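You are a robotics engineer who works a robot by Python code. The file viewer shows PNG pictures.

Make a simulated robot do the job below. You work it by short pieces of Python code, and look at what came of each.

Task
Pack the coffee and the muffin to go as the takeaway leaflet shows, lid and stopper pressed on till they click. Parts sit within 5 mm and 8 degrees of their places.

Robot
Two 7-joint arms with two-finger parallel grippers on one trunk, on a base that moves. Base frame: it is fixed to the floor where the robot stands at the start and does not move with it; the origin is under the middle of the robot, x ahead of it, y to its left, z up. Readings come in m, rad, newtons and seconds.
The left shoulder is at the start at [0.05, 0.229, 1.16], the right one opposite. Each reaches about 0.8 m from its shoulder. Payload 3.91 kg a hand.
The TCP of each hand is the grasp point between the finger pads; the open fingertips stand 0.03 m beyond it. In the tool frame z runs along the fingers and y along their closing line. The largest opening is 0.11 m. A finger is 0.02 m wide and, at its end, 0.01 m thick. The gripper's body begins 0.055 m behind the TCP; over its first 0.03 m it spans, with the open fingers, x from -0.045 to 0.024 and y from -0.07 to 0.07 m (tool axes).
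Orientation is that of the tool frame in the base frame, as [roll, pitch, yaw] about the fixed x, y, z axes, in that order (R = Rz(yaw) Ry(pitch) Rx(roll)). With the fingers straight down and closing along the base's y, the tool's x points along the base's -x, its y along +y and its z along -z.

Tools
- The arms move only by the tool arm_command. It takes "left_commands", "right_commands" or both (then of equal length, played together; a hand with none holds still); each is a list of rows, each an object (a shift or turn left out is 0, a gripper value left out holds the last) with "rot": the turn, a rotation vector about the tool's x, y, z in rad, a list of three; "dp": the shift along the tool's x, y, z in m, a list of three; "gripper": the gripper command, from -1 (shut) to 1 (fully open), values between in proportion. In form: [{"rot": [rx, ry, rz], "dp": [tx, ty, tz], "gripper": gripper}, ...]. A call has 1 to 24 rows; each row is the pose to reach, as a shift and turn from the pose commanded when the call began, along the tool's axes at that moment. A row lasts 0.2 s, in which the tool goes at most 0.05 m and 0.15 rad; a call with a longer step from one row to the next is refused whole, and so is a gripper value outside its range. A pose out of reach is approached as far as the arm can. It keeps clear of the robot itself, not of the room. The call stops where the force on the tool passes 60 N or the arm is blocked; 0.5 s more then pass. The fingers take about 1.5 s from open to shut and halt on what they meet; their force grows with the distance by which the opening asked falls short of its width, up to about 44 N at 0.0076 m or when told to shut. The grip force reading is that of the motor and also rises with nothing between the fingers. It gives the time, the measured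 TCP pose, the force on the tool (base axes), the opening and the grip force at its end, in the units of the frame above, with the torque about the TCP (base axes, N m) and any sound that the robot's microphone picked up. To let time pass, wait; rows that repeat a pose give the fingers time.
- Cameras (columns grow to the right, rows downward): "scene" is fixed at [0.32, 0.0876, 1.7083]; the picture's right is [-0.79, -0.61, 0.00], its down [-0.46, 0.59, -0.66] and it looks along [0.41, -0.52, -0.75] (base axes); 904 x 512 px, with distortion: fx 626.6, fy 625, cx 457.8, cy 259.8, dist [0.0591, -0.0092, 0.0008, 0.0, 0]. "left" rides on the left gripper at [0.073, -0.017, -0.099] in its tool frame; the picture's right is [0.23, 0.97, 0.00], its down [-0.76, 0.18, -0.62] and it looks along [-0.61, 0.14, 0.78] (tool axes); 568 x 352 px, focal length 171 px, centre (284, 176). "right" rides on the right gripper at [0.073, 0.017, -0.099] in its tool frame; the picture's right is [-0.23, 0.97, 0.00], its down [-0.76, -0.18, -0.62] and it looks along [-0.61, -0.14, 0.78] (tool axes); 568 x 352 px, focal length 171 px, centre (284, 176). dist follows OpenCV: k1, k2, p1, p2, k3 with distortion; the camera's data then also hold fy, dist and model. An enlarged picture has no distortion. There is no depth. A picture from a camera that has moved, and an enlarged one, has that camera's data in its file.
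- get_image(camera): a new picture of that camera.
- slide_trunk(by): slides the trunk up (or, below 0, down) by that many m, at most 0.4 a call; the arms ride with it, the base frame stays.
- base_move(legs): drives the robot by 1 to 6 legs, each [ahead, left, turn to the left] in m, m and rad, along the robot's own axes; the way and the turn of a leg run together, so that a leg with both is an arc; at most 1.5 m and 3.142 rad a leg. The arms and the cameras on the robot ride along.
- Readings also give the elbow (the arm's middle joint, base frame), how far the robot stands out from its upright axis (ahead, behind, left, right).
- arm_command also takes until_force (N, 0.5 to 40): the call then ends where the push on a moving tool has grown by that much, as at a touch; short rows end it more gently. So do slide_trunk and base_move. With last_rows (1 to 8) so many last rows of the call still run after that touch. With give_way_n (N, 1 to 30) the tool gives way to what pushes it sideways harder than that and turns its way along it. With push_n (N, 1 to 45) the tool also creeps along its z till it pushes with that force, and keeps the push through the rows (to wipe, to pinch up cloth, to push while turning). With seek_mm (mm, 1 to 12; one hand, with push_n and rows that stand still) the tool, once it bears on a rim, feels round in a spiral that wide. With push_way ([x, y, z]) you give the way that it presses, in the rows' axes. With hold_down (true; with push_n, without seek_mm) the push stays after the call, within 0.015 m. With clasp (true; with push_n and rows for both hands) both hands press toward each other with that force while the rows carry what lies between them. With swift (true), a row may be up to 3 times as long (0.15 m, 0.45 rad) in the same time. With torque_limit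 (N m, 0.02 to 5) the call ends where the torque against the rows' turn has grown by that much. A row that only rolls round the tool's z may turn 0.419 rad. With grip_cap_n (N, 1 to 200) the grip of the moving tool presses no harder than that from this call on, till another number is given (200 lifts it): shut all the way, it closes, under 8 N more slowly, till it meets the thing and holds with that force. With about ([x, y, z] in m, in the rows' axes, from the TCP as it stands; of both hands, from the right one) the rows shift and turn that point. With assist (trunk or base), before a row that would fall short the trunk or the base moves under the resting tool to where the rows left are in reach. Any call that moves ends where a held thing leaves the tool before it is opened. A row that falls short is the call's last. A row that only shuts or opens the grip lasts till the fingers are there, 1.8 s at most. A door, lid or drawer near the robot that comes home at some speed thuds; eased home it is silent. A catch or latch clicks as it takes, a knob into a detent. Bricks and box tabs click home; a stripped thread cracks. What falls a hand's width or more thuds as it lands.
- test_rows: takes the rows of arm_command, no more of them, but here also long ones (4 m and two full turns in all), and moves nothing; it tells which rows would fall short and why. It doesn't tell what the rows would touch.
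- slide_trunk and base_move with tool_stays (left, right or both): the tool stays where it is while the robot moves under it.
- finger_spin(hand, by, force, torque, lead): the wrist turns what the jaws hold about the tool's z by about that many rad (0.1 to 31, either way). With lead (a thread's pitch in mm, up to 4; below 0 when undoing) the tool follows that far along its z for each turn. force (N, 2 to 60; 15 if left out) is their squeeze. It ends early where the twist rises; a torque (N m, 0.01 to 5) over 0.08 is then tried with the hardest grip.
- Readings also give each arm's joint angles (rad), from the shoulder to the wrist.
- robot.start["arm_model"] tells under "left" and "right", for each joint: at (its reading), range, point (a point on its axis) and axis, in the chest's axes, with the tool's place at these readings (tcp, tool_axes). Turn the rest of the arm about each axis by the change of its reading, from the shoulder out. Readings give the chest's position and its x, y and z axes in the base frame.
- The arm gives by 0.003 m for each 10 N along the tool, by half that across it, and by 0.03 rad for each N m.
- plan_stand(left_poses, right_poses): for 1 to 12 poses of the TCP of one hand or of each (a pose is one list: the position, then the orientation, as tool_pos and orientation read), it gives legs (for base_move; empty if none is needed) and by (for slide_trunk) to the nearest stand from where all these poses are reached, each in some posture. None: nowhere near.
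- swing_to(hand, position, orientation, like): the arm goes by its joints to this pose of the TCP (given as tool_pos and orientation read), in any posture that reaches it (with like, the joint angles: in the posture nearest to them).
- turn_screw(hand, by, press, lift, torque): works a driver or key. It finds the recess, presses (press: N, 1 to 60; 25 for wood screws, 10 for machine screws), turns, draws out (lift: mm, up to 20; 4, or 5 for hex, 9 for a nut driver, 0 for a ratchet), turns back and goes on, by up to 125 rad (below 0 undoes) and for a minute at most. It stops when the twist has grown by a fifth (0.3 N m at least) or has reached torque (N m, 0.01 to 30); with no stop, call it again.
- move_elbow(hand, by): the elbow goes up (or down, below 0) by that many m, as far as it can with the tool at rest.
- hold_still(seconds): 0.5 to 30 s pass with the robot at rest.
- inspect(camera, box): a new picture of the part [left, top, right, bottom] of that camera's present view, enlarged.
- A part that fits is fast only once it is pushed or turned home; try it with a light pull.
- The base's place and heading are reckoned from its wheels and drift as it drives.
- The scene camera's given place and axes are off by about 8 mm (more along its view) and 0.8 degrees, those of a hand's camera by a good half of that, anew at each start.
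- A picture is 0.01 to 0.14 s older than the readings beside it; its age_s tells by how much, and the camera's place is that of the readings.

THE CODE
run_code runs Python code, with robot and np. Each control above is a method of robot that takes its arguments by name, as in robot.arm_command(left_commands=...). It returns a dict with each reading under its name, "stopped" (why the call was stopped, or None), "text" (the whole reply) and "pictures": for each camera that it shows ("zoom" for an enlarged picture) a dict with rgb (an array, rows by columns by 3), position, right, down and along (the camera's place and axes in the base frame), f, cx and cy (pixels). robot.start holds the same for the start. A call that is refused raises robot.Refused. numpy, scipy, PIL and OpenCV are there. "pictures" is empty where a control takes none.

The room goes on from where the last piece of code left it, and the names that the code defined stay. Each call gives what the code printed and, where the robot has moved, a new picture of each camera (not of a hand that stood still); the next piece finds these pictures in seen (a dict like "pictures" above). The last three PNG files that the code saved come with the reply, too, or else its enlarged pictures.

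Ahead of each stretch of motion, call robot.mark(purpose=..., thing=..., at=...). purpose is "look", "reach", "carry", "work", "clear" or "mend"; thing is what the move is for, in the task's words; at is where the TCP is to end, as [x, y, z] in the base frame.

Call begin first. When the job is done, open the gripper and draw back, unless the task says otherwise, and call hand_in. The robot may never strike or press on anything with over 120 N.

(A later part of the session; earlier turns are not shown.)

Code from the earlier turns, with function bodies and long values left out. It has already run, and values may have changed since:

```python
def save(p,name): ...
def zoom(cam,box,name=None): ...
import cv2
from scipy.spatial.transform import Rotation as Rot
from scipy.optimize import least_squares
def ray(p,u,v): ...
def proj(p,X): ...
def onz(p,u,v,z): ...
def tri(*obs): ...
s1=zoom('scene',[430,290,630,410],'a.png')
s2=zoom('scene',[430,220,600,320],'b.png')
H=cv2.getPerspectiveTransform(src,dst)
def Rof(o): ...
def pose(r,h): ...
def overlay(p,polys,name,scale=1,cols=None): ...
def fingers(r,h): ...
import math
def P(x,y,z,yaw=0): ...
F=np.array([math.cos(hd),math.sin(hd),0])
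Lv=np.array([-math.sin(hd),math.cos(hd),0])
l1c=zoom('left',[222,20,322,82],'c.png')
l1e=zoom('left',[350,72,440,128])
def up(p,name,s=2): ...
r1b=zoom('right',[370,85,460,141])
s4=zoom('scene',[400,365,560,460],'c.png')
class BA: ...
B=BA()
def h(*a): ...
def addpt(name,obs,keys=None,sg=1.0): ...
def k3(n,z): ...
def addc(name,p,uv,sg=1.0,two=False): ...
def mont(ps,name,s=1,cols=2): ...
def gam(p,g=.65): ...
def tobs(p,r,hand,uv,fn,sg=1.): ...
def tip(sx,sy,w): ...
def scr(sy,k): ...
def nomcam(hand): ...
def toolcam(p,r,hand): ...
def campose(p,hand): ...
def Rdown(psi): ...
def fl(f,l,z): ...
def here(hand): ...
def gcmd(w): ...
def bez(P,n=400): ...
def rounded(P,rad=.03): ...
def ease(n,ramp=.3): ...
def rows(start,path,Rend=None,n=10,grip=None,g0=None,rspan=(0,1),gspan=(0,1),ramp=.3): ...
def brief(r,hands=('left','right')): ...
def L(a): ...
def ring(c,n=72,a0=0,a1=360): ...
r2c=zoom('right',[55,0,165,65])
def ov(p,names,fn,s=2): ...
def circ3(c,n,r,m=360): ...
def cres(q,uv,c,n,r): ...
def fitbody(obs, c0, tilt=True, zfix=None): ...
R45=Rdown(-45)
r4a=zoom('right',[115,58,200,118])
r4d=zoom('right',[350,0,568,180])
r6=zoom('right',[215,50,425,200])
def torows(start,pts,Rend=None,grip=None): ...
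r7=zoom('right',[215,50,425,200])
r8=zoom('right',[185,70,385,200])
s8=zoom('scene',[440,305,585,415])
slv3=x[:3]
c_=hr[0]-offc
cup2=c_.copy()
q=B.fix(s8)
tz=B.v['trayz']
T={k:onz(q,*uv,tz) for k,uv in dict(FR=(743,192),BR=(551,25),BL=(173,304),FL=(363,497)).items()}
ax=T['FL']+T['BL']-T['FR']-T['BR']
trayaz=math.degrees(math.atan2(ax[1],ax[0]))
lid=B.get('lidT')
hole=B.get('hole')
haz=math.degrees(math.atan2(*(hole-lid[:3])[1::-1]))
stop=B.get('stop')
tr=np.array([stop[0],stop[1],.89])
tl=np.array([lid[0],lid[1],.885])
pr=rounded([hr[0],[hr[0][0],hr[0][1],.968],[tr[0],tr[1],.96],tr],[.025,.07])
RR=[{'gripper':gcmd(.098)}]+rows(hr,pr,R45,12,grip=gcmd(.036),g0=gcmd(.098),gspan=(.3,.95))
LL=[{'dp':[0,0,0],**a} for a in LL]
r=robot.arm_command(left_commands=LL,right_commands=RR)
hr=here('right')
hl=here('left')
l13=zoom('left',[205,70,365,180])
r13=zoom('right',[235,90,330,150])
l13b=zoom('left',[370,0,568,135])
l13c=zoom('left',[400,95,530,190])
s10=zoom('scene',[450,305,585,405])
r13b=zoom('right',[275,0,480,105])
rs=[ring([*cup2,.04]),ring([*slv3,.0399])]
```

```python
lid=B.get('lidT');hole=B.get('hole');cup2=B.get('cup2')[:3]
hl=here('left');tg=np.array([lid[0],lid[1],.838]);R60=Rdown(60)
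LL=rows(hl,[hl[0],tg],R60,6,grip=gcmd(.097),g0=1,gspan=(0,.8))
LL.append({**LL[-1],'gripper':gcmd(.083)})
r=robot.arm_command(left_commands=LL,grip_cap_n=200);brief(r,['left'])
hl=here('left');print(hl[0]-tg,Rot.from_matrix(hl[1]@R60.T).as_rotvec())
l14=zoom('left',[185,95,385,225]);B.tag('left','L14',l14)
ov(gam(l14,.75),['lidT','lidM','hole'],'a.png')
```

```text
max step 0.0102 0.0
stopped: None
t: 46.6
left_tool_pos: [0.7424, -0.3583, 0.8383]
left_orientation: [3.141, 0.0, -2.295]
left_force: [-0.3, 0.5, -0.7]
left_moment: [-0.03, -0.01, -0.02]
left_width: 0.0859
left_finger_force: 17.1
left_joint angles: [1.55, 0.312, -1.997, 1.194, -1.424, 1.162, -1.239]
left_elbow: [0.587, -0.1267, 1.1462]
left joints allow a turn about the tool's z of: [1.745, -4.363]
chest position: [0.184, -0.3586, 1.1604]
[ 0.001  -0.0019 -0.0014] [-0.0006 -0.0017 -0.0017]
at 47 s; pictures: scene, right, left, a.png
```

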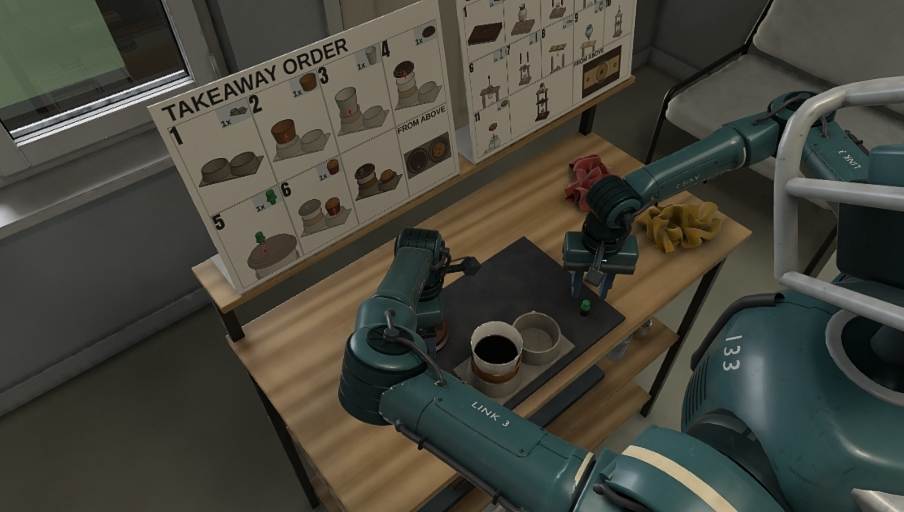

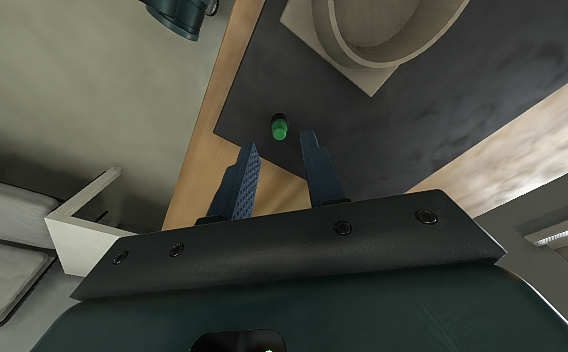

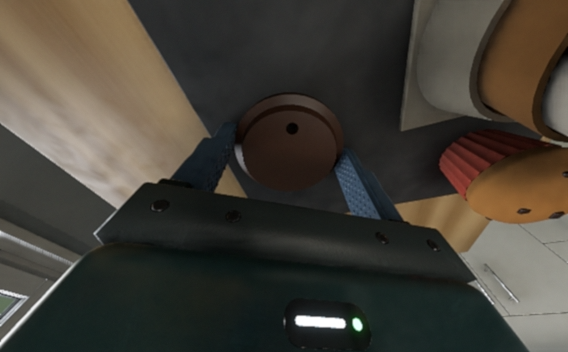

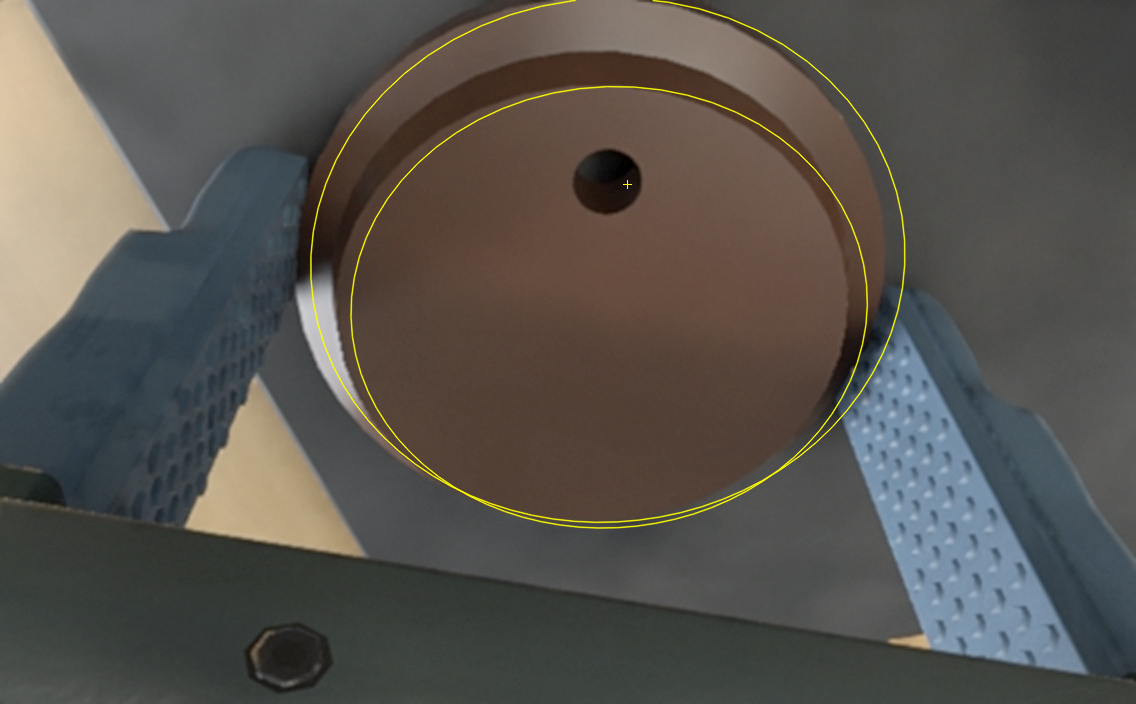

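```python
hl=here('left')
x=fitbody([(l14,h((600,86),(335,305),(848,305),(585,521)),0,.0361)],lid[:3],tilt=False,zfix=.8233);lc=x[:3]
hp=onz(B.fix(l14),*h(607,181),.8233);haz=math.degrees(math.atan2(*(hp-lc)[1::-1]));turn=trayaz+90-360-haz;print('hole az',haz,'turn',turn,np.linalg.norm(hp-lc))
lid_t=hl[1].T@(lc-hl[0]);print('lid in tool',lid_t)
Rl=Rot.from_euler('z',turn,degrees=True).as_matrix()@hl[1]
tg=np.array([cup2[0],cup2[1],cup2[2]+.0165+.022])-Rl@lid_t
path=rounded([hl[0],[hl[0][0]-.015,hl[0][1],.972],[tg[0],tg[1],.972],tg],[.05,.017])
LL=rows(hl,path,Rl,15,rspan=(.06,.95))
print(robot.test_rows(left_commands=LL)['text'])
robot.mark(purpose="carry",thing="lid",at=L(tg-[0,0,.027]))
r=robot.arm_command(left_commands=LL);brief(r,['left'])
hl=here('left');print(hl[0]-tg,Rot.from_matrix(hl[1]@Rl.T).as_rotvec())
l15=zoom('left',[195,65,385,205]);s11=zoom('scene',[440,290,590,410]);B.tag('left','L15',l15);B.tag('scene','S',s11)
lc=hl[0]+hl[1]@lid_t
rs=[ring([*lc,.0361]),ring([*cup2,.04])]
overlay(B.fix(gam(l15,.75)),rs,'a.png',2);overlay(B.fix(s11),rs,'b.png',1)
```

```text
centre [ 0.7442 -0.357   0.8233] tilt deg [0. 0.] sd [0.0002 0.0002 0.0001 0.     0.    ] rms 1.28
hole az -122.32659894563925 turn -69.23843578223553 0.024353290503010543
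lid in tool [-0.0011 -0.0003  0.0134]
max step 0.0221 0.116
every row is in reach
stopped: None
t: 50.1
left_tool_pos: [0.5997, -0.3651, 0.9563]
left_orientation: [-3.135, -0.001, 2.782]
left_force: [0.3, 0.4, 0.4]
left_moment: [-0.03, 0.01, -0.03]
left_width: 0.0859
left_finger_force: 16.7
left_joint angles: [1.796, 0.489, -1.871, 1.894, -1.438, 1.323, -1.943]
left_elbow: [0.5761, -0.0715, 1.2169]
left joints allow a turn about the tool's z of: [1.047, -5.236]
chest position: [0.1839, -0.3584, 1.1586]
[-0.0022  0.0005  0.0008] [-0.0034 -0.0005  0.0036]
at 50 s; pictures: scene, left, a.png, b.png
```

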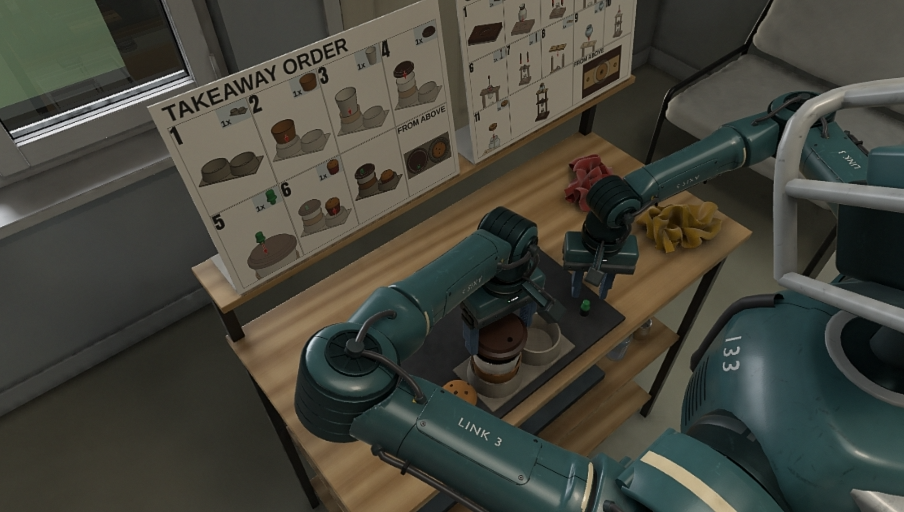

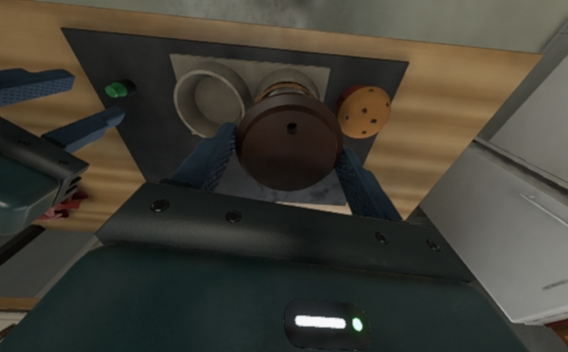

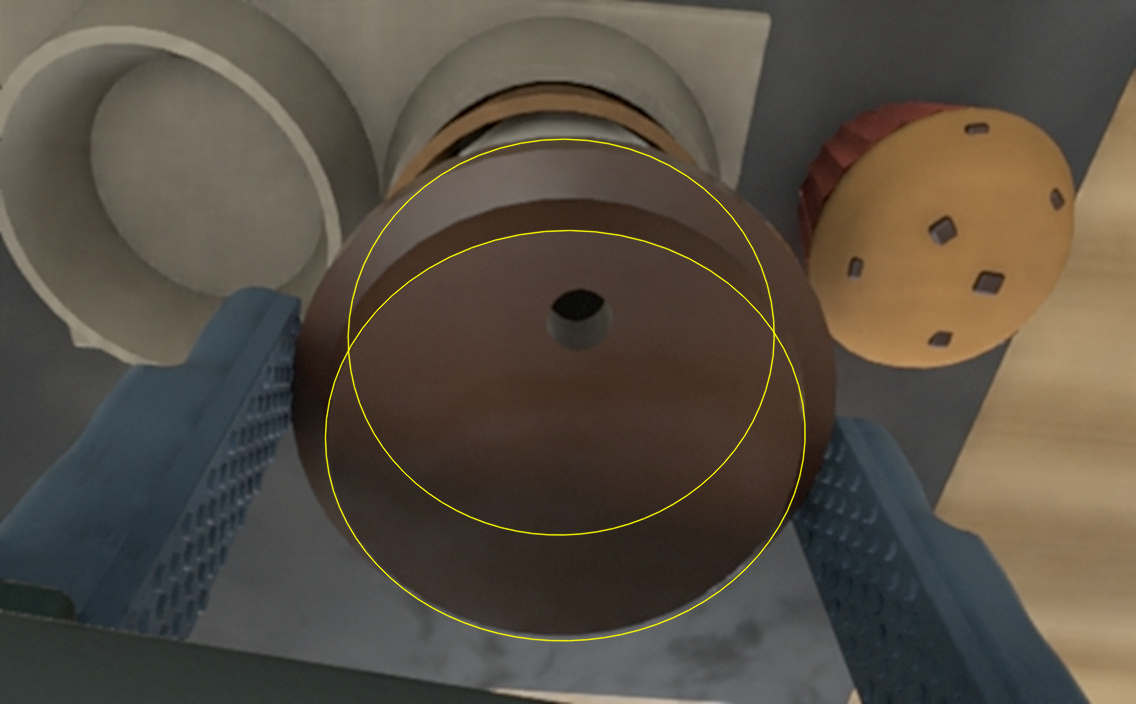

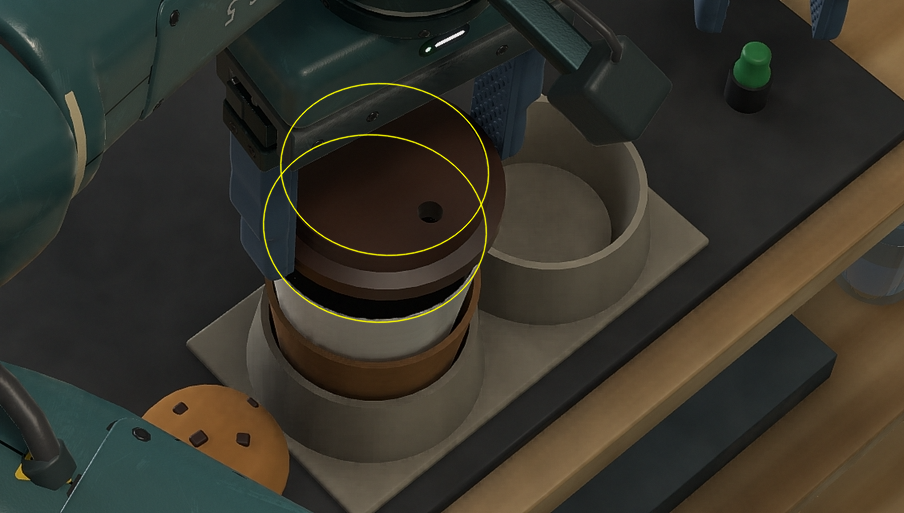

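```python
l15b=zoom('left',[320,75,410,145]);l15c=zoom('left',[160,45,340,145]);B.tag('left','L15',l15b,l15c)
hl=here('left')
tg=np.array([cup2[0],cup2[1],cup2[2]+.0165+.003])-Rl@lid_t
r=robot.arm_command(left_commands=rows(hl,[hl[0],tg],None,4));brief(r,['left'])
hl=here('left');print(hl[0]-tg,Rot.from_matrix(hl[1]@Rl.T).as_rotvec())
l16=zoom('left',[225,60,355,150]);s12=zoom('scene',[455,315,545,400]);B.tag('left','L16',l16);B.tag('scene','S',s12)
lc=hl[0]+hl[1]@lid_t;print(lc-cup2)
rs=[ring([*lc,.0361]),ring([*lc[:2],lc[2]-.0165,.0434],a0=60,a1=200),ring([*slv3,.0399])]
overlay(B.fix(gam(l16,.75)),rs,'a.png',2);overlay(B.fix(gam(s12,.75)),rs,'b.png',1)
```

```text
max step 0.0064 0.0
stopped: None
t: 51.1
left_tool_pos: [0.6004, -0.3654, 0.9368]
left_orientation: [-3.134, 0.001, 2.783]
left_force: [-0.3, 0.0, -0.1]
left_moment: [-0.01, 0.0, 0.01]
left_width: 0.0859
left_finger_force: 17.4
left_joint angles: [1.758, 0.48, -1.894, 1.878, -1.478, 1.295, -1.943]
left_elbow: [0.5782, -0.0734, 1.2055]
left joints allow a turn about the tool's z of: [1.047, -5.236]
chest position: [0.1839, -0.3584, 1.1586]
[-0.0001  0.0011  0.0005] [-0.0028  0.0015  0.0062]
[-0.0001  0.001   0.02  ]
at 51 s; pictures: scene, left, a.png, b.png
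```

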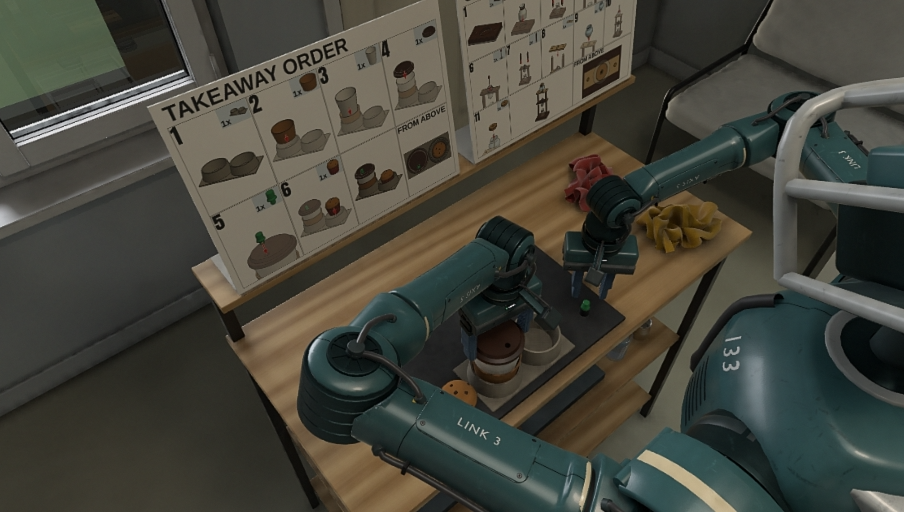

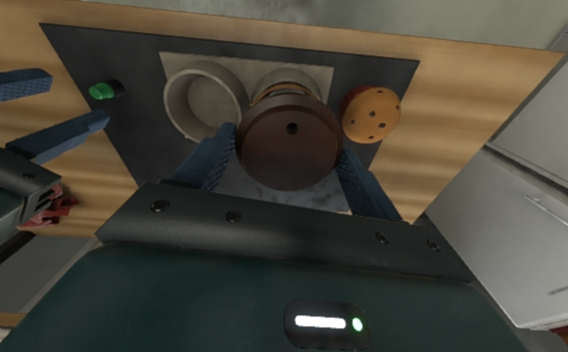

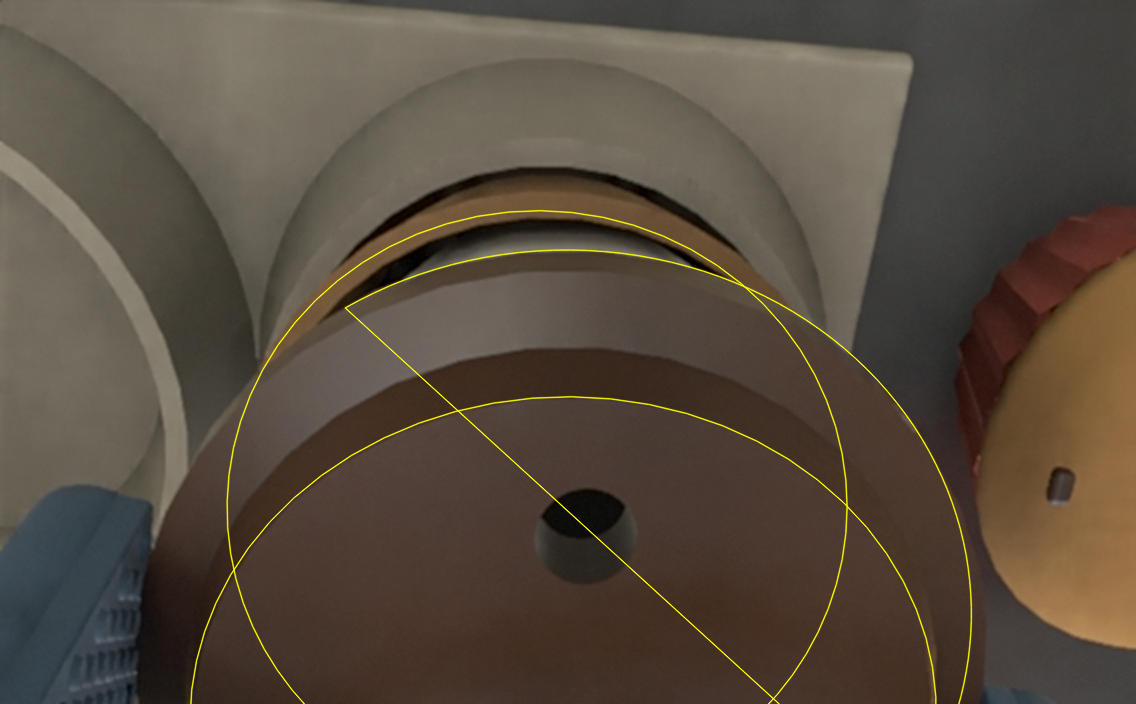

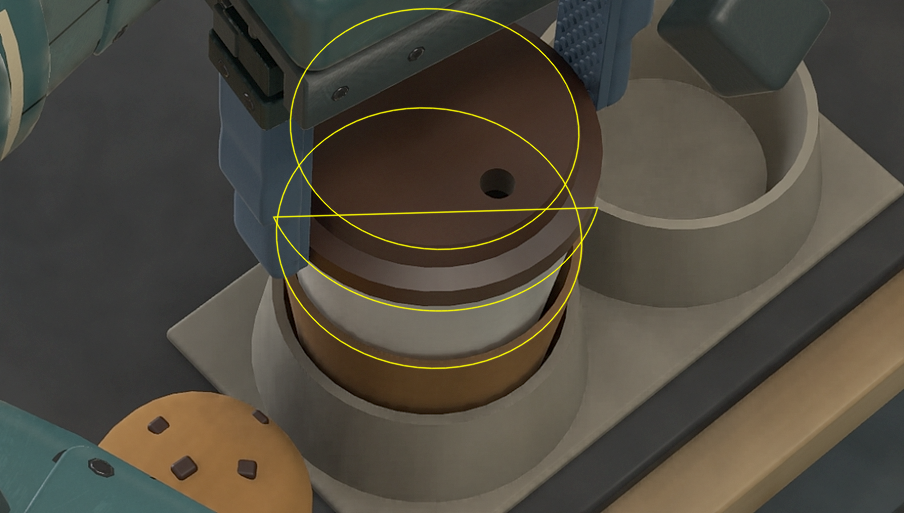

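```python
l16b=zoom('left',[325,50,430,150]);l16c=zoom('left',[150,40,290,150]);l16d=zoom('left',[25,10,150,115]);B.tag('left','L16',l16b,l16c,l16d)
print(l16['position'],l16b['position'])
for k in T: B.point('u'+k,T[k],k3('u'+k,'trayz'))
ov(l16b,['chip'+c for c in 'ABCDEF']+['mFL','uFL'],'a.png');ov(l16c,['uFR','pR'],'b.png');ov(gam(l16d),['mFR','stop'],'c.png')
```

```text
[ 0.5259 -0.3541  1.0353] [ 0.5259 -0.3541  1.0353]
at 51 s; pictures: a.png, b.png, c.png
```

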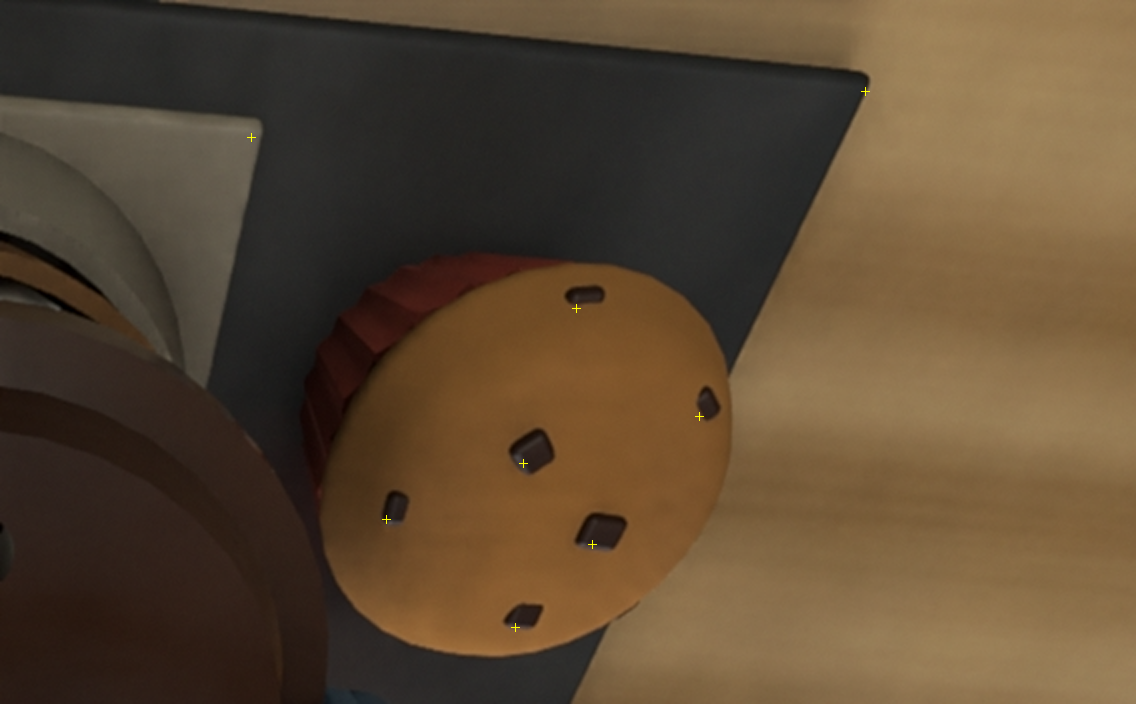

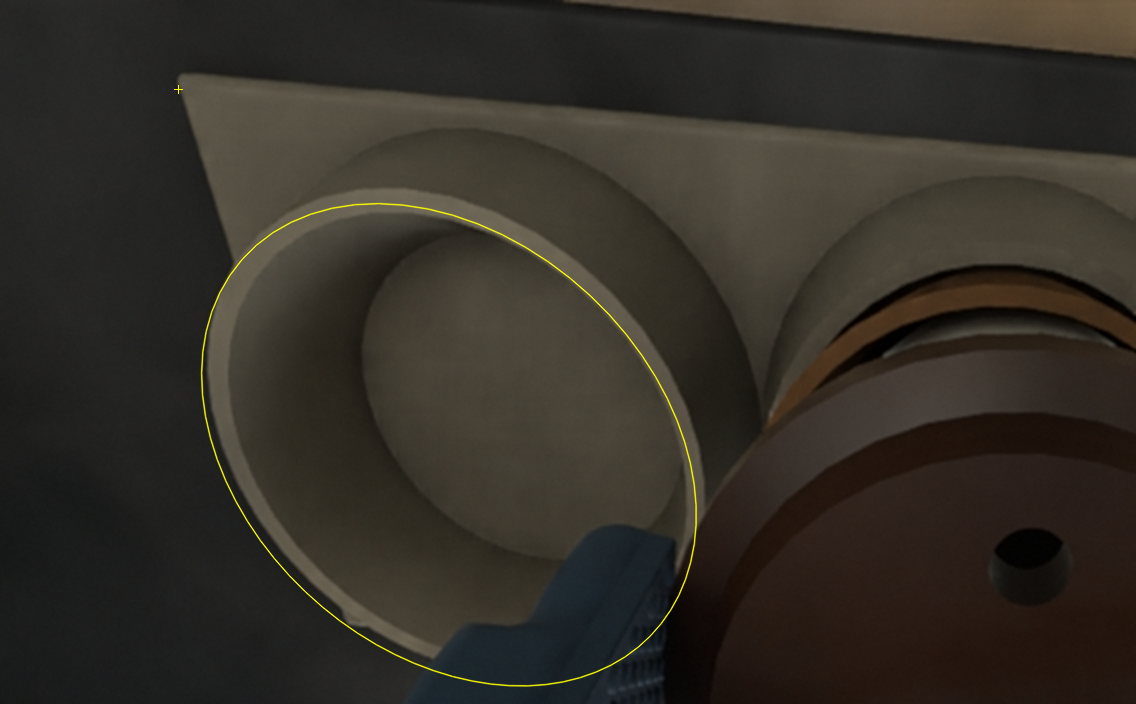

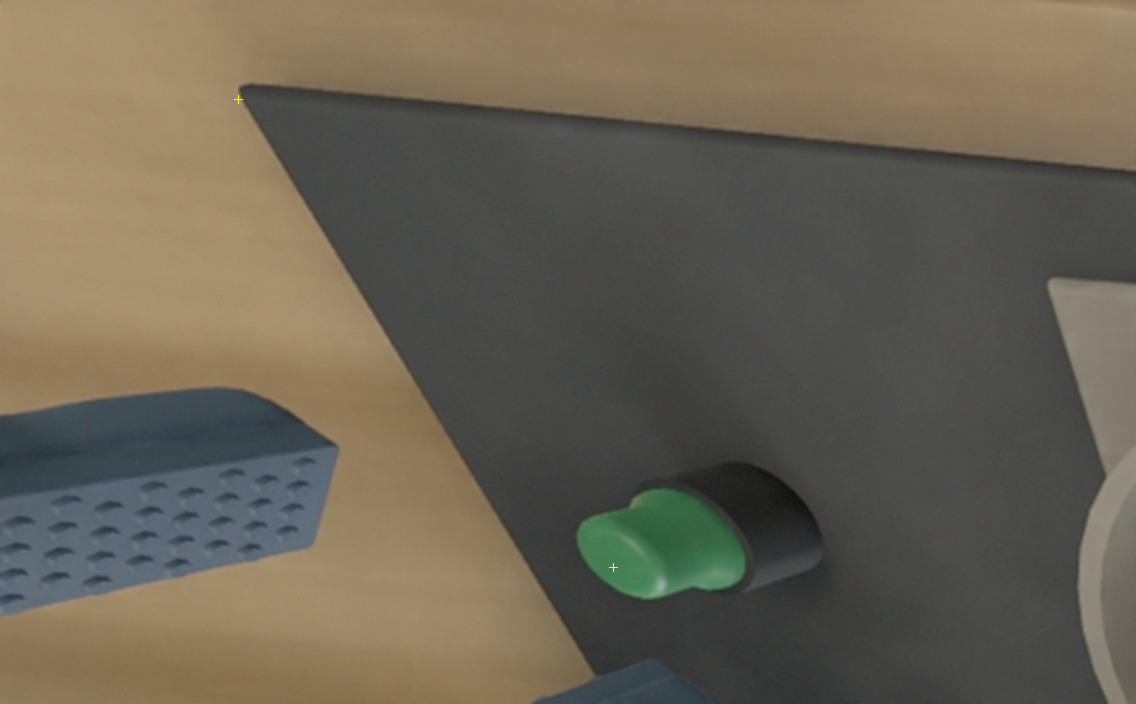

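```python
import re
def loosen():
    for k in B.prior:
        m=re.fullmatch(r'[LR]\d+_(\d)',k)
        if m: B.prior[k]=(0.,.0008 if int(m.group(1))<3 else .0015)
loosen()
for n,uv in dict(A=(532,451),B=(601,531),C=(396,507),D=(524,616),E=(585,295),F=(708,403)).items(): addpt('chip'+n,[(l16b,h(*uv))],sg=1.3)
addpt('mFL',[(l16b,h(870,82))],sg=2);addpt('mFR',[(l16d,h(238,93))],sg=2);addpt('stop',[(l16d,h(614,560))],sg=1.5)
for k,uv in dict(FR=(743,192),BR=(551,25),BL=(173,304),FL=(363,497)).items(): addpt('u'+k,[(s8,uv)],sg=1.3)
addpt('uFL',[(l16b,h(263,122))],sg=1.3);addpt('uFR',[(l16c,h(177,76))],sg=1.3);addpt('uBL',[(l13b,h(133,563))],sg=2)
B.circle('pR2',B.get('pR'),['pR2.x','pR2.y','p.z','p.ro']);B.circle('slv3',[*slv3,.04],['slv3.x','slv3.y','slv3.z','slv.r'])
addc('pR2',l16c,[(385,187),(208,360),(705,500),(400,640)],two=1);addc('pR2',s8,[(558,34),(448,122),(678,137),(568,224)]);addc('pR2',s10,[(546,38),(674,150),(555,246)])
addc('slv3',s8,[(371,131),(258,226),(493,236),(380,332)]);addc('slv3',l13b,[(477,330),(660,540)],1.5,two=1);addc('slv3',l16c,[(1005,283)],two=1)
print(B.solve());B.cams();B.show(['cup2','slv3','pR2','stop','uFL','uFR'])
for vw in('L1','R1','L2','R2','R4','R6','R7','R8','R13','L13','L16'): print(vw,np.array([B.v[f'{vw}_{i}'] for i in range(6)]))
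def truepose(p,hand):
    # tool pose from a picture whose view error has been fitted
    q=B.fix(p);t=B.fix(toolcam(p,None,hand))
    W=np.array([q['right'],q['down'],q['along']]).T;M=np.array([t['right'],t['down'],t['along']]).T
    R=Rot.from_matrix(W@M.T).as_matrix();return q['position']-R@t['position'],R
tp=truepose(l16,'left');print(tp[0]-hl[0])
x=fitbody([(l16,h((570,397),(937,690)),0,.0361),(l16,h((570,270),(136,660),(987,650),(250,405)),-.0092,.0436),(l16,h((570,252),),-.0165,.0434),
 (s12,[(440,246),(580,131)],0,.0361),(s12,[(440,291),(603,150)],-.0092,.0436),(s12,[(438,306),(350,291),(530,283)],-.0165,.0434)] if False else
 [(l16,h((570,397),(937,690)),0,.0361),(l16,h((570,270),(136,660),(987,650),(250,405)),-.0092,.0436),
 (s12,[(440,246),(580,131)],0,.0361),(s12,[(440,291),(603,150)],-.0092,.0436),(s12,[(438,306)],-.0165,.0434)],lc)
print('lid - cup',x[:3]-B.get('cup2')[:3], tp[0]+tp[1]@lid_t-B.get('cup2')[:3])
```

```text
69.95170605036554
scene [-0.0033 -0.0028 -0.0059 -0.0086 -0.0023 -0.0036] [0.0022 0.0024 0.0019 0.0019 0.0021 0.0019]
left [-0.0039  0.0025  0.0036 -0.0047 -0.0044 -0.003 ] [0.0002 0.001  0.0015 0.0016 0.0012 0.0009]
right [ 0.0035  0.001   0.0092 -0.0004  0.0034 -0.0002] [0.0002 0.001  0.0015 0.0015 0.0011 0.0009]
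drift [-0.0036, 0.0029, -0.0003]
cup2 [ 0.6009 -0.3658  0.9031  0.04  ] +- [0.0004 0.0004 0.0018 0.0001]
slv3 [ 0.601  -0.3671  0.8693  0.0399] +- [0.0004 0.0005 0.0018 0.0001]
pR2 [ 0.5821 -0.4573  0.8435  0.041 ] +- [0.0004 0.0004 0.0018 0.0001]
stop [ 0.5496 -0.5683  0.8384] +- [0.0004 0.0004 0.0018]
uFL [ 0.562  -0.3099  0.8106] +- [0.0005 0.0005 0.0018]
uFR [ 0.5241 -0.495   0.8106] +- [0.0005 0.0006 0.0018]
L1 [ 0.0003 -0.0001 -0.0003  0.0004  0.0006 -0.0005]
R1 [0.0006 0.0003 0.0001 0.     0.0009 0.0006]
L2 [ 0.0003  0.0002  0.0002 -0.0003  0.0002  0.0001]
R2 [-0.0003  0.0001  0.0007 -0.0002 -0.0006  0.0006]
R4 [ 0.0003  0.0002  0.0004 -0.0002  0.0004 -0.0003]
R6 [ 0.0004 -0.0005 -0.0007  0.0007  0.0009  0.0003]
R7 [-0.0003 -0.0004  0.0002  0.0003 -0.0003 -0.0003]
R8 [-0.0004  0.0002 -0.0003 -0.0001 -0.0002 -0.0001]
R13 [-0.0002 -0.0005 -0.0001  0.0003 -0.0001 -0.    ]
L13 [ 0.0001 -0.0004 -0.0009 -0.0001  0.0001 -0.0007]
L16 [-0.0007  0.001   0.0005 -0.0005 -0.0003  0.0007]
[ 0.001  -0.0009  0.0003]
centre [ 0.6025 -0.3653  0.9231] tilt deg [-0.2993  1.7928] sd [0.0001 0.0002 0.0005 0.019  0.0119] rms 1.85
lid - cup [0.0016 0.0005 0.02  ] [0.0012 0.     0.0201]
at 51 s; pictures: none, as the robot has not moved
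```

```python
hl=here('left');h0=hl
pts=[hl[0]+[-.0013,-.0002,-d] for d in(.0015,.003,.0045,.006,.0075,.009,.0105,.012,.0135)]
robot.mark(purpose="work",thing="lid",at=L(hl[0]+[-.0013,0,-.011]))
r=robot.arm_command(left_commands=torows(hl,pts),until_force=6);brief(r,['left'])
hl=here('left');print(hl[0]-h0[0])
s13=zoom('scene',[455,315,545,400]);B.tag('scene','S',s13);save(gam(s13,.75),'a.png')
```

```text
stopped: stopped in row 8 (left hand): the force on the tool changed by as much as was asked; the commanded pose now lies on the row's line, as far along as the tool got
t: 53.3
left_tool_pos: [0.5997, -0.3653, 0.9297]
left_orientation: [3.141, 0.003, 2.783]
left_force: [-0.2, 0.1, 1.0]
left_moment: [0.02, -0.03, 0.02]
left_width: 0.0859
left_finger_force: 17.0
left_joint angles: [1.747, 0.473, -1.901, 1.88, -1.496, 1.288, -1.932]
left_elbow: [0.5792, -0.0783, 1.2026]
left joints allow a turn about the tool's z of: [1.047, -5.236]
chest position: [0.1838, -0.3583, 1.1585]
stopped in row 8 (left hand): the force on the tool changed by as much as was asked; the commanded pose now lies on the row's line, as far along as the tool got
[-0.     -0.0011 -0.0072]
at 53 s; pictures: scene, left, a.png
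```

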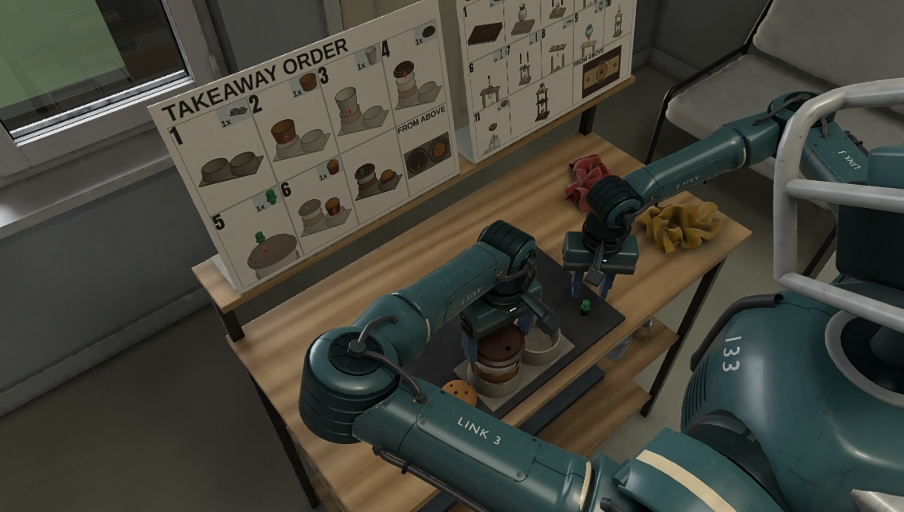

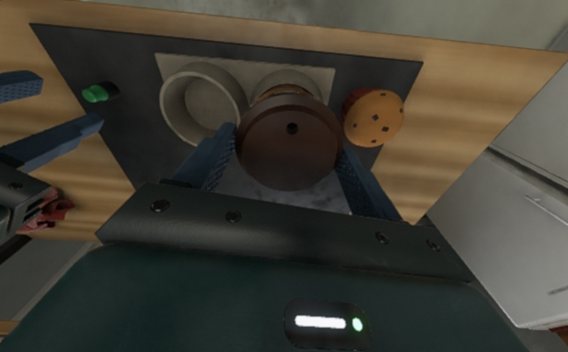

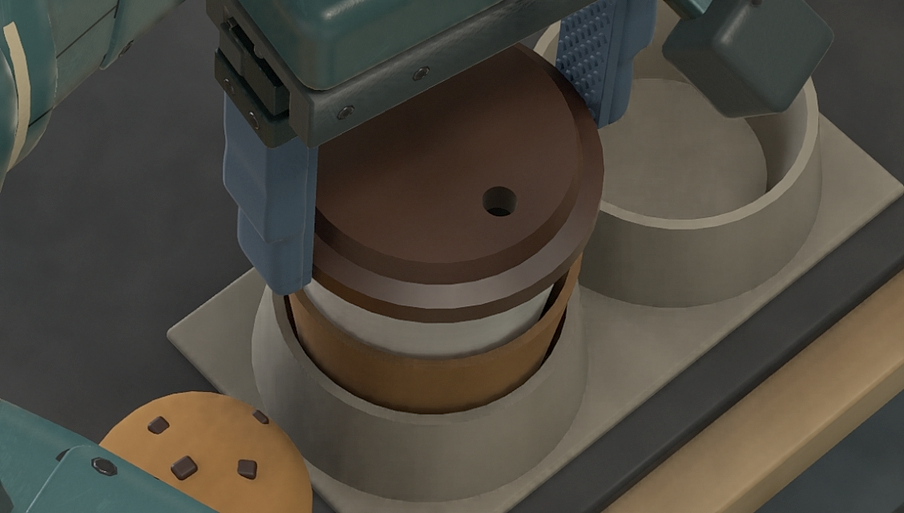

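```python
h1=here('left')
r=robot.arm_command(left_commands=[{'gripper':gcmd(.0798)}]+[{'dp':[0,0,0]}]*7,push_n=22);brief(r,['left'])
hl=here('left');print(hl[0]-h1[0])
s13=zoom('scene',[455,315,545,400]);B.tag('scene','S',s13);save(gam(s13,.75),'a.png')
```

```text
stopped: None
t: 55.4
left_tool_pos: [0.6002, -0.3661, 0.9295]
left_orientation: [3.134, 0.006, 2.783]
left_force: [-0.1, 4.6, 22.1]
left_mean force: [-0.54, 4.06, 21.4]
left_moment: [0.31, 0.05, -0.02]
left_width: 0.0854
left_finger_force: 34.6
left_joint angles: [1.742, 0.468, -1.902, 1.874, -1.504, 1.29, -1.927]
left_elbow: [0.5812, -0.0811, 1.1997]
left joints allow a turn about the tool's z of: [1.047, -4.887]
chest position: [0.182, -0.3573, 1.1584]
heard: snap
[-0.0019 -0.0004 -0.0013]
at 55 s; pictures: scene, a.png
```

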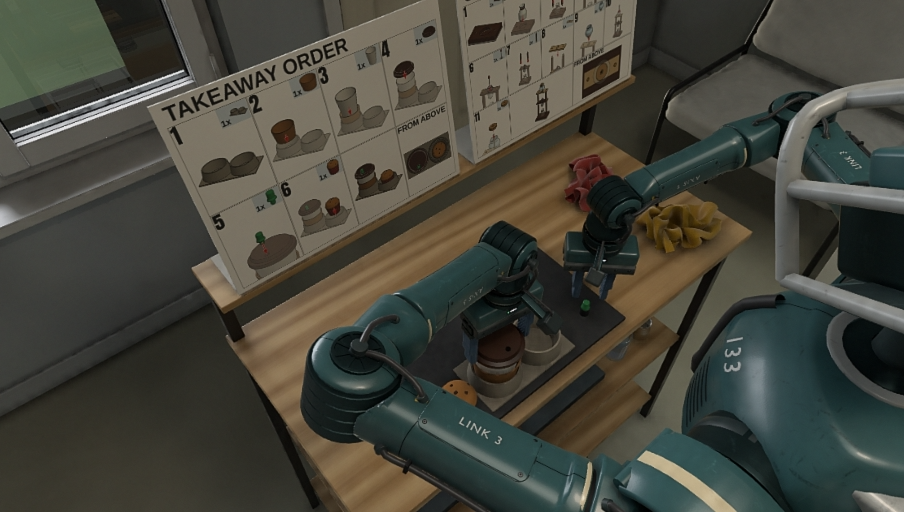

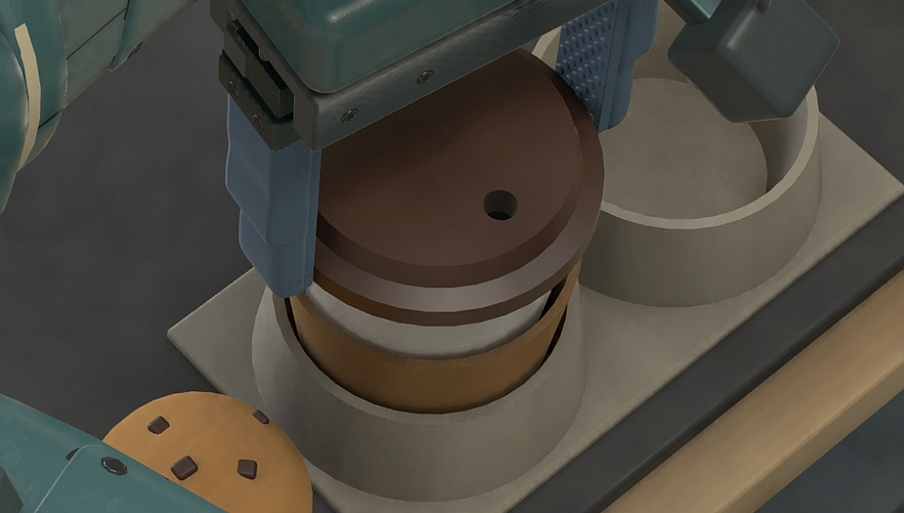

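```python
LL=[{'dp':[0,0,-d]} for d in(.003,.006,.008,.0092,.0092,.0092)]
r=robot.arm_command(left_commands=LL);brief(r,['left'])
hl=here('left');print(hl[0]-h1[0])
s13=zoom('scene',[455,315,545,400]);B.tag('scene','S',s13);save(gam(s13,.75),'a.png')
```

```text
stopped: None
t: 56.7
left_tool_pos: [0.6006, -0.3658, 0.9296]
left_orientation: [3.138, 0.004, 2.781]
left_force: [0.4, 0.9, 2.1]
left_mean force: [0.45, -0.11, 2.14]
left_moment: [0.13, -0.07, -0.01]
left_width: 0.0854
left_finger_force: 34.0
left_joint angles: [1.744, 0.471, -1.901, 1.878, -1.501, 1.29, -1.93]
left_elbow: [0.5796, -0.0787, 1.2007]
left joints allow a turn about the tool's z of: [1.047, -5.236]
chest position: [0.1844, -0.3587, 1.1581]
[-0.0006 -0.0005 -0.0016]
at 57 s; pictures: scene, a.png
```

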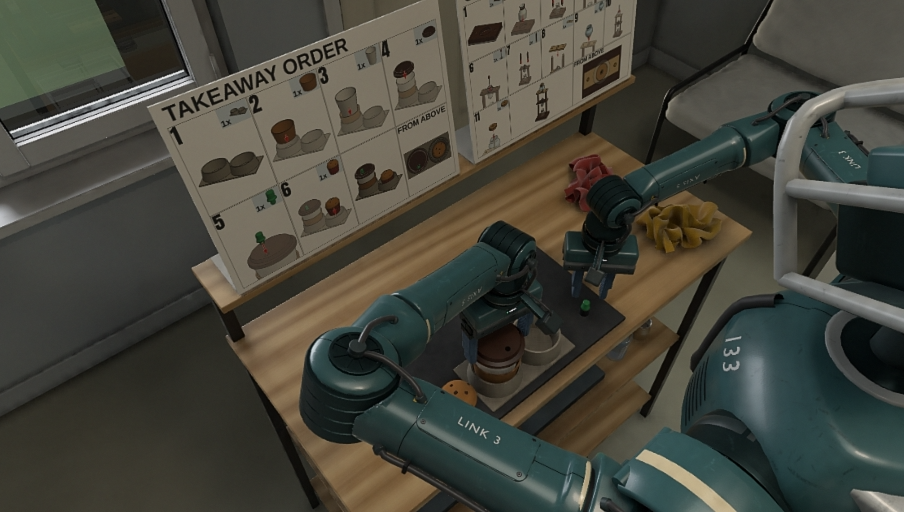

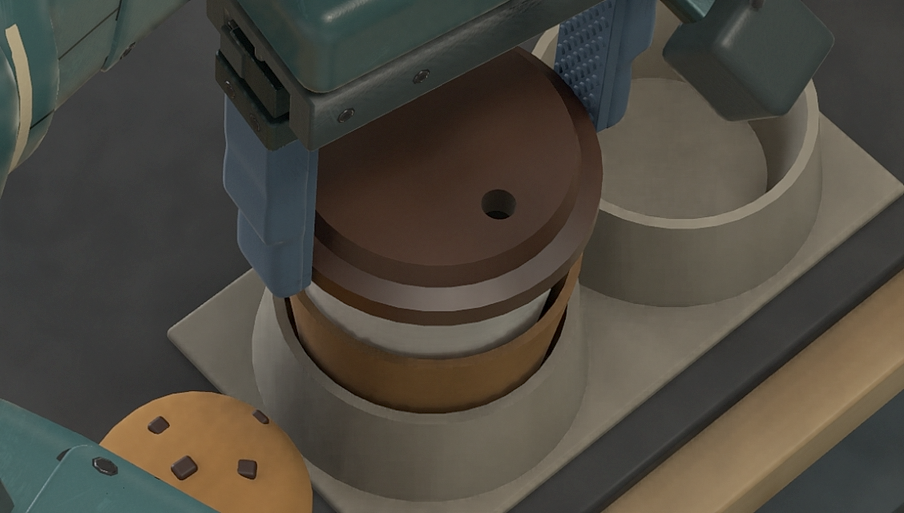

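```python
LL=[{'dp':[0,0,-d]} for d in(.002,.0035,.0035,.0035,.0035)]
r=robot.arm_command(left_commands=LL);brief(r,['left'])
hl=here('left');print(hl[0]-h1[0])
s14=zoom('scene',[455,315,545,400]);B.tag('scene','S',s14);save(gam(s14,.75),'a.png')
```

```text
stopped: None
t: 57.8
left_tool_pos: [0.5988, -0.3638, 0.9305]
left_orientation: [-3.138, -0.001, 2.782]
left_force: [-0.1, -0.2, -1.9]
left_mean force: [-0.09, -0.19, -2.13]
left_moment: [0.0, -0.01, 0.02]
left_width: 0.0854
left_finger_force: 33.9
left_joint angles: [1.745, 0.478, -1.895, 1.885, -1.494, 1.292, -1.932]
left_elbow: [0.5751, -0.0774, 1.2021]
left joints allow a turn about the tool's z of: [1.047, -5.236]
chest position: [0.1846, -0.3587, 1.1581]
[-0.0014 -0.0011  0.0003]
at 58 s; pictures: scene, a.png
```

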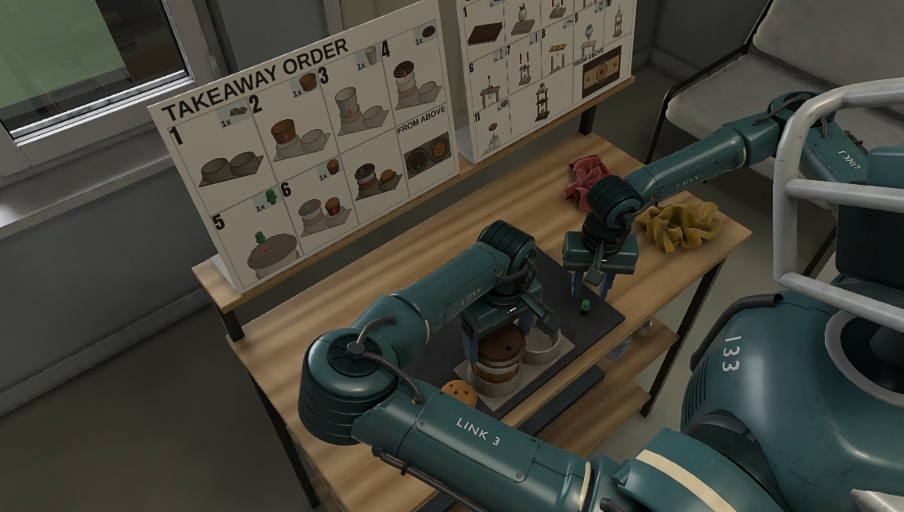

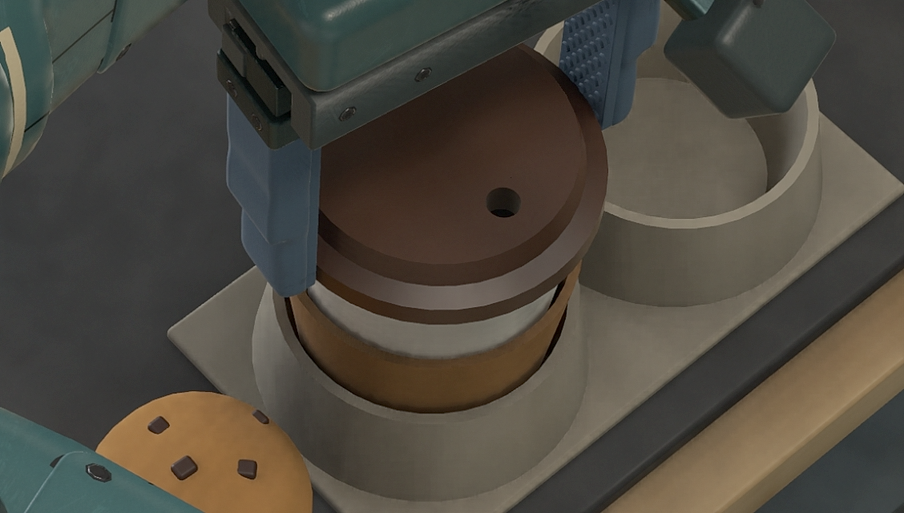

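```python
pc=cv2.perspectiveTransform(np.float32([[[503,187],[541,188],[503,225],[528,230],[482,261],[528,262],[566,244],[521,232]]]),H)[0]
pp=np.c_[-(pc[:,1]-pc[-1,1])/400*.099,-(pc[:,0]-pc[-1,0])/800*.189][:-1]
print('plan r,az',np.c_[np.hypot(*pp.T),np.degrees(np.arctan2(pp[:,1],pp[:,0]))])
# muffin top as an ellipsoid, from outlines
sil=[(s4,[(228,178),(435,180),(331,81),(333,276)]),(l13c,h((281,445),(948,310),(760,138),(530,611),(480,203))),(l16b,h((321,520),(732,425),(600,264),(490,657))),(l1e,h((388,500),(775,405),(655,261),(520,625)))]
def f(x):
    out=[]
    for p,uv in sil:
        q=B.fix(p)
        for u,v in uv:
            o,d=ray(q,u,v);S=np.array([1,1,x[3]/x[4]]);o=(o-x[:3])*S;d=d*S;d/=np.linalg.norm(d);out.append(np.linalg.norm(np.cross(o,d))-x[3])
    return np.array(out)
s=least_squares(f,[.605,-.279,.85,.031,.02]);muf=s.x;print(muf,s.fun.std())
ch=np.array([B.get('chip'+c)-muf[:3] for c in 'ABCDEF']);cp_=np.c_[ch@F,ch@Lv]
print('real r,az',np.c_[np.hypot(*cp_.T),np.degrees(np.arctan2(cp_[:,1],cp_[:,0]))])
best=sorted((np.mean(np.min(np.linalg.norm((cp_@Rot.from_euler('z',a,degrees=True).as_matrix()[:2,:2].T)[:,None]-pp[None],axis=2),axis=1)),a) for a in range(-180,180));print(best[:3])
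q=B.fix(l13c);print([np.linalg.norm(onz(q,*uv,B.v['matz'])[:2]-muf[:2]).round(4) for uv in h((160,290),(230,170),(320,108))])
```

```text
plan r,az [[   0.0259   12.8786]
 [   0.0208  -41.5381]
 [   0.0116   48.8189]
 [   0.0039 -101.7484]
 [   0.0228   99.9277]
 [   0.0158 -175.3443]
 [   0.0282 -126.6315]]
[ 0.608  -0.2776  0.8506  0.029   0.0194] 0.00024993209973811015
real r,az [[   0.0127 -136.7761]
 [   0.0041   86.4471]
 [   0.0227  -85.7891]
 [   0.015     0.2379]
 [   0.0269 -171.8112]
 [   0.0218  137.1806]]
[(np.float64(0.0010007238701774696), -175), (np.float64(0.0010195629830765738), -176), (np.float64(0.0010771968332812948), -174)]
[np.float64(0.0227), np.float64(0.0224), np.float64(0.0223)]
at 58 s; pictures: none, as the robot has not moved
```

```python
hl=here('left');hr=here('right');tpr=truepose(r13,'right');print(hr[0],tpr[0],r['right_tool_pos'],r['right_width'])
stop=B.get('stop')
p0=hl[0]+[.0006,.0004,-.0027];tl=fl(.70,-.02,1.03)
pl=rounded([p0,p0+[0,0,.06],tl],.035)
LL=torows(hl,[p0,p0])+torows(hl,[p0,p0],grip=gcmd(.102))+rows(hl,pl,None,10)
LL[-4]['gripper']=gcmd(.09)
hr0=((hr[0]+tpr[0])/2,hr[1]);tr=np.array([stop[0],stop[1],.858])
RR=[{'dp':[0,0,0]}]*8+rows(hr0,[hr0[0],tr],R45,6,grip=gcmd(.026),g0=gcmd(.036))
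print(robot.test_rows(left_commands=LL,right_commands=RR)['text'])
robot.mark(purpose="clear",thing="lid",at=L(tl))
r=robot.arm_command(left_commands=LL,right_commands=RR,grip_cap_n=200);brief(r)
hr=here('right');print(hr[0]-tr,Rot.from_matrix(hr[1]@R45.T).as_rotvec())
r17=zoom('right',[235,105,330,165]);B.tag('right','R17',r17);ov(gam(r17,.75),['stop','stT'],'a.png')
s15=zoom('scene',[455,315,545,400]);B.tag('scene','S',s15);save(gam(s15,.75),'b.png')
```

```text
[ 0.5502 -0.5686  0.8889] [ 0.5503 -0.5697  0.8894] [0.5506, -0.5698, 0.8902] 0.0351
max step 0.0354 0.0
max step 0.0066 0.001
every row is in reach
stopped: None
t: 61.3
left_tool_pos: [0.6826, -0.1576, 1.0328]
left_orientation: [-3.135, 0.002, 2.781]
left_force: [-0.2, 0.5, 0.1]
left_moment: [0.0, -0.01, -0.04]
left_width: 0.0894
left_finger_force: 0.1
left_joint angles: [1.943, 1.031, -1.85, 1.801, -1.374, 1.566, -2.559]
left_elbow: [0.4917, 0.0747, 1.2186]
right_tool_pos: [0.5489, -0.5688, 0.8577]
right_orientation: [3.14, 0.002, 2.153]
right_force: [0.3, -0.3, -0.3]
right_moment: [-0.01, -0.01, -0.01]
right_width: 0.026
right_finger_force: 0.1
right_joint angles: [1.419, 0.681, -1.758, 1.934, -1.787, 1.351, -1.063]
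right_elbow: [0.3957, -0.8199, 1.116]
left joints allow a turn about the tool's z of: [0.349, -5.585]
right joints allow a turn about the tool's z of: [4.189, -1.92]
chest position: [0.1846, -0.358, 1.1603]
[ 0.0001 -0.0002  0.0007] [-0.0008 -0.0021 -0.0016]
at 61 s; pictures: scene, right, left, a.png, b.png
```

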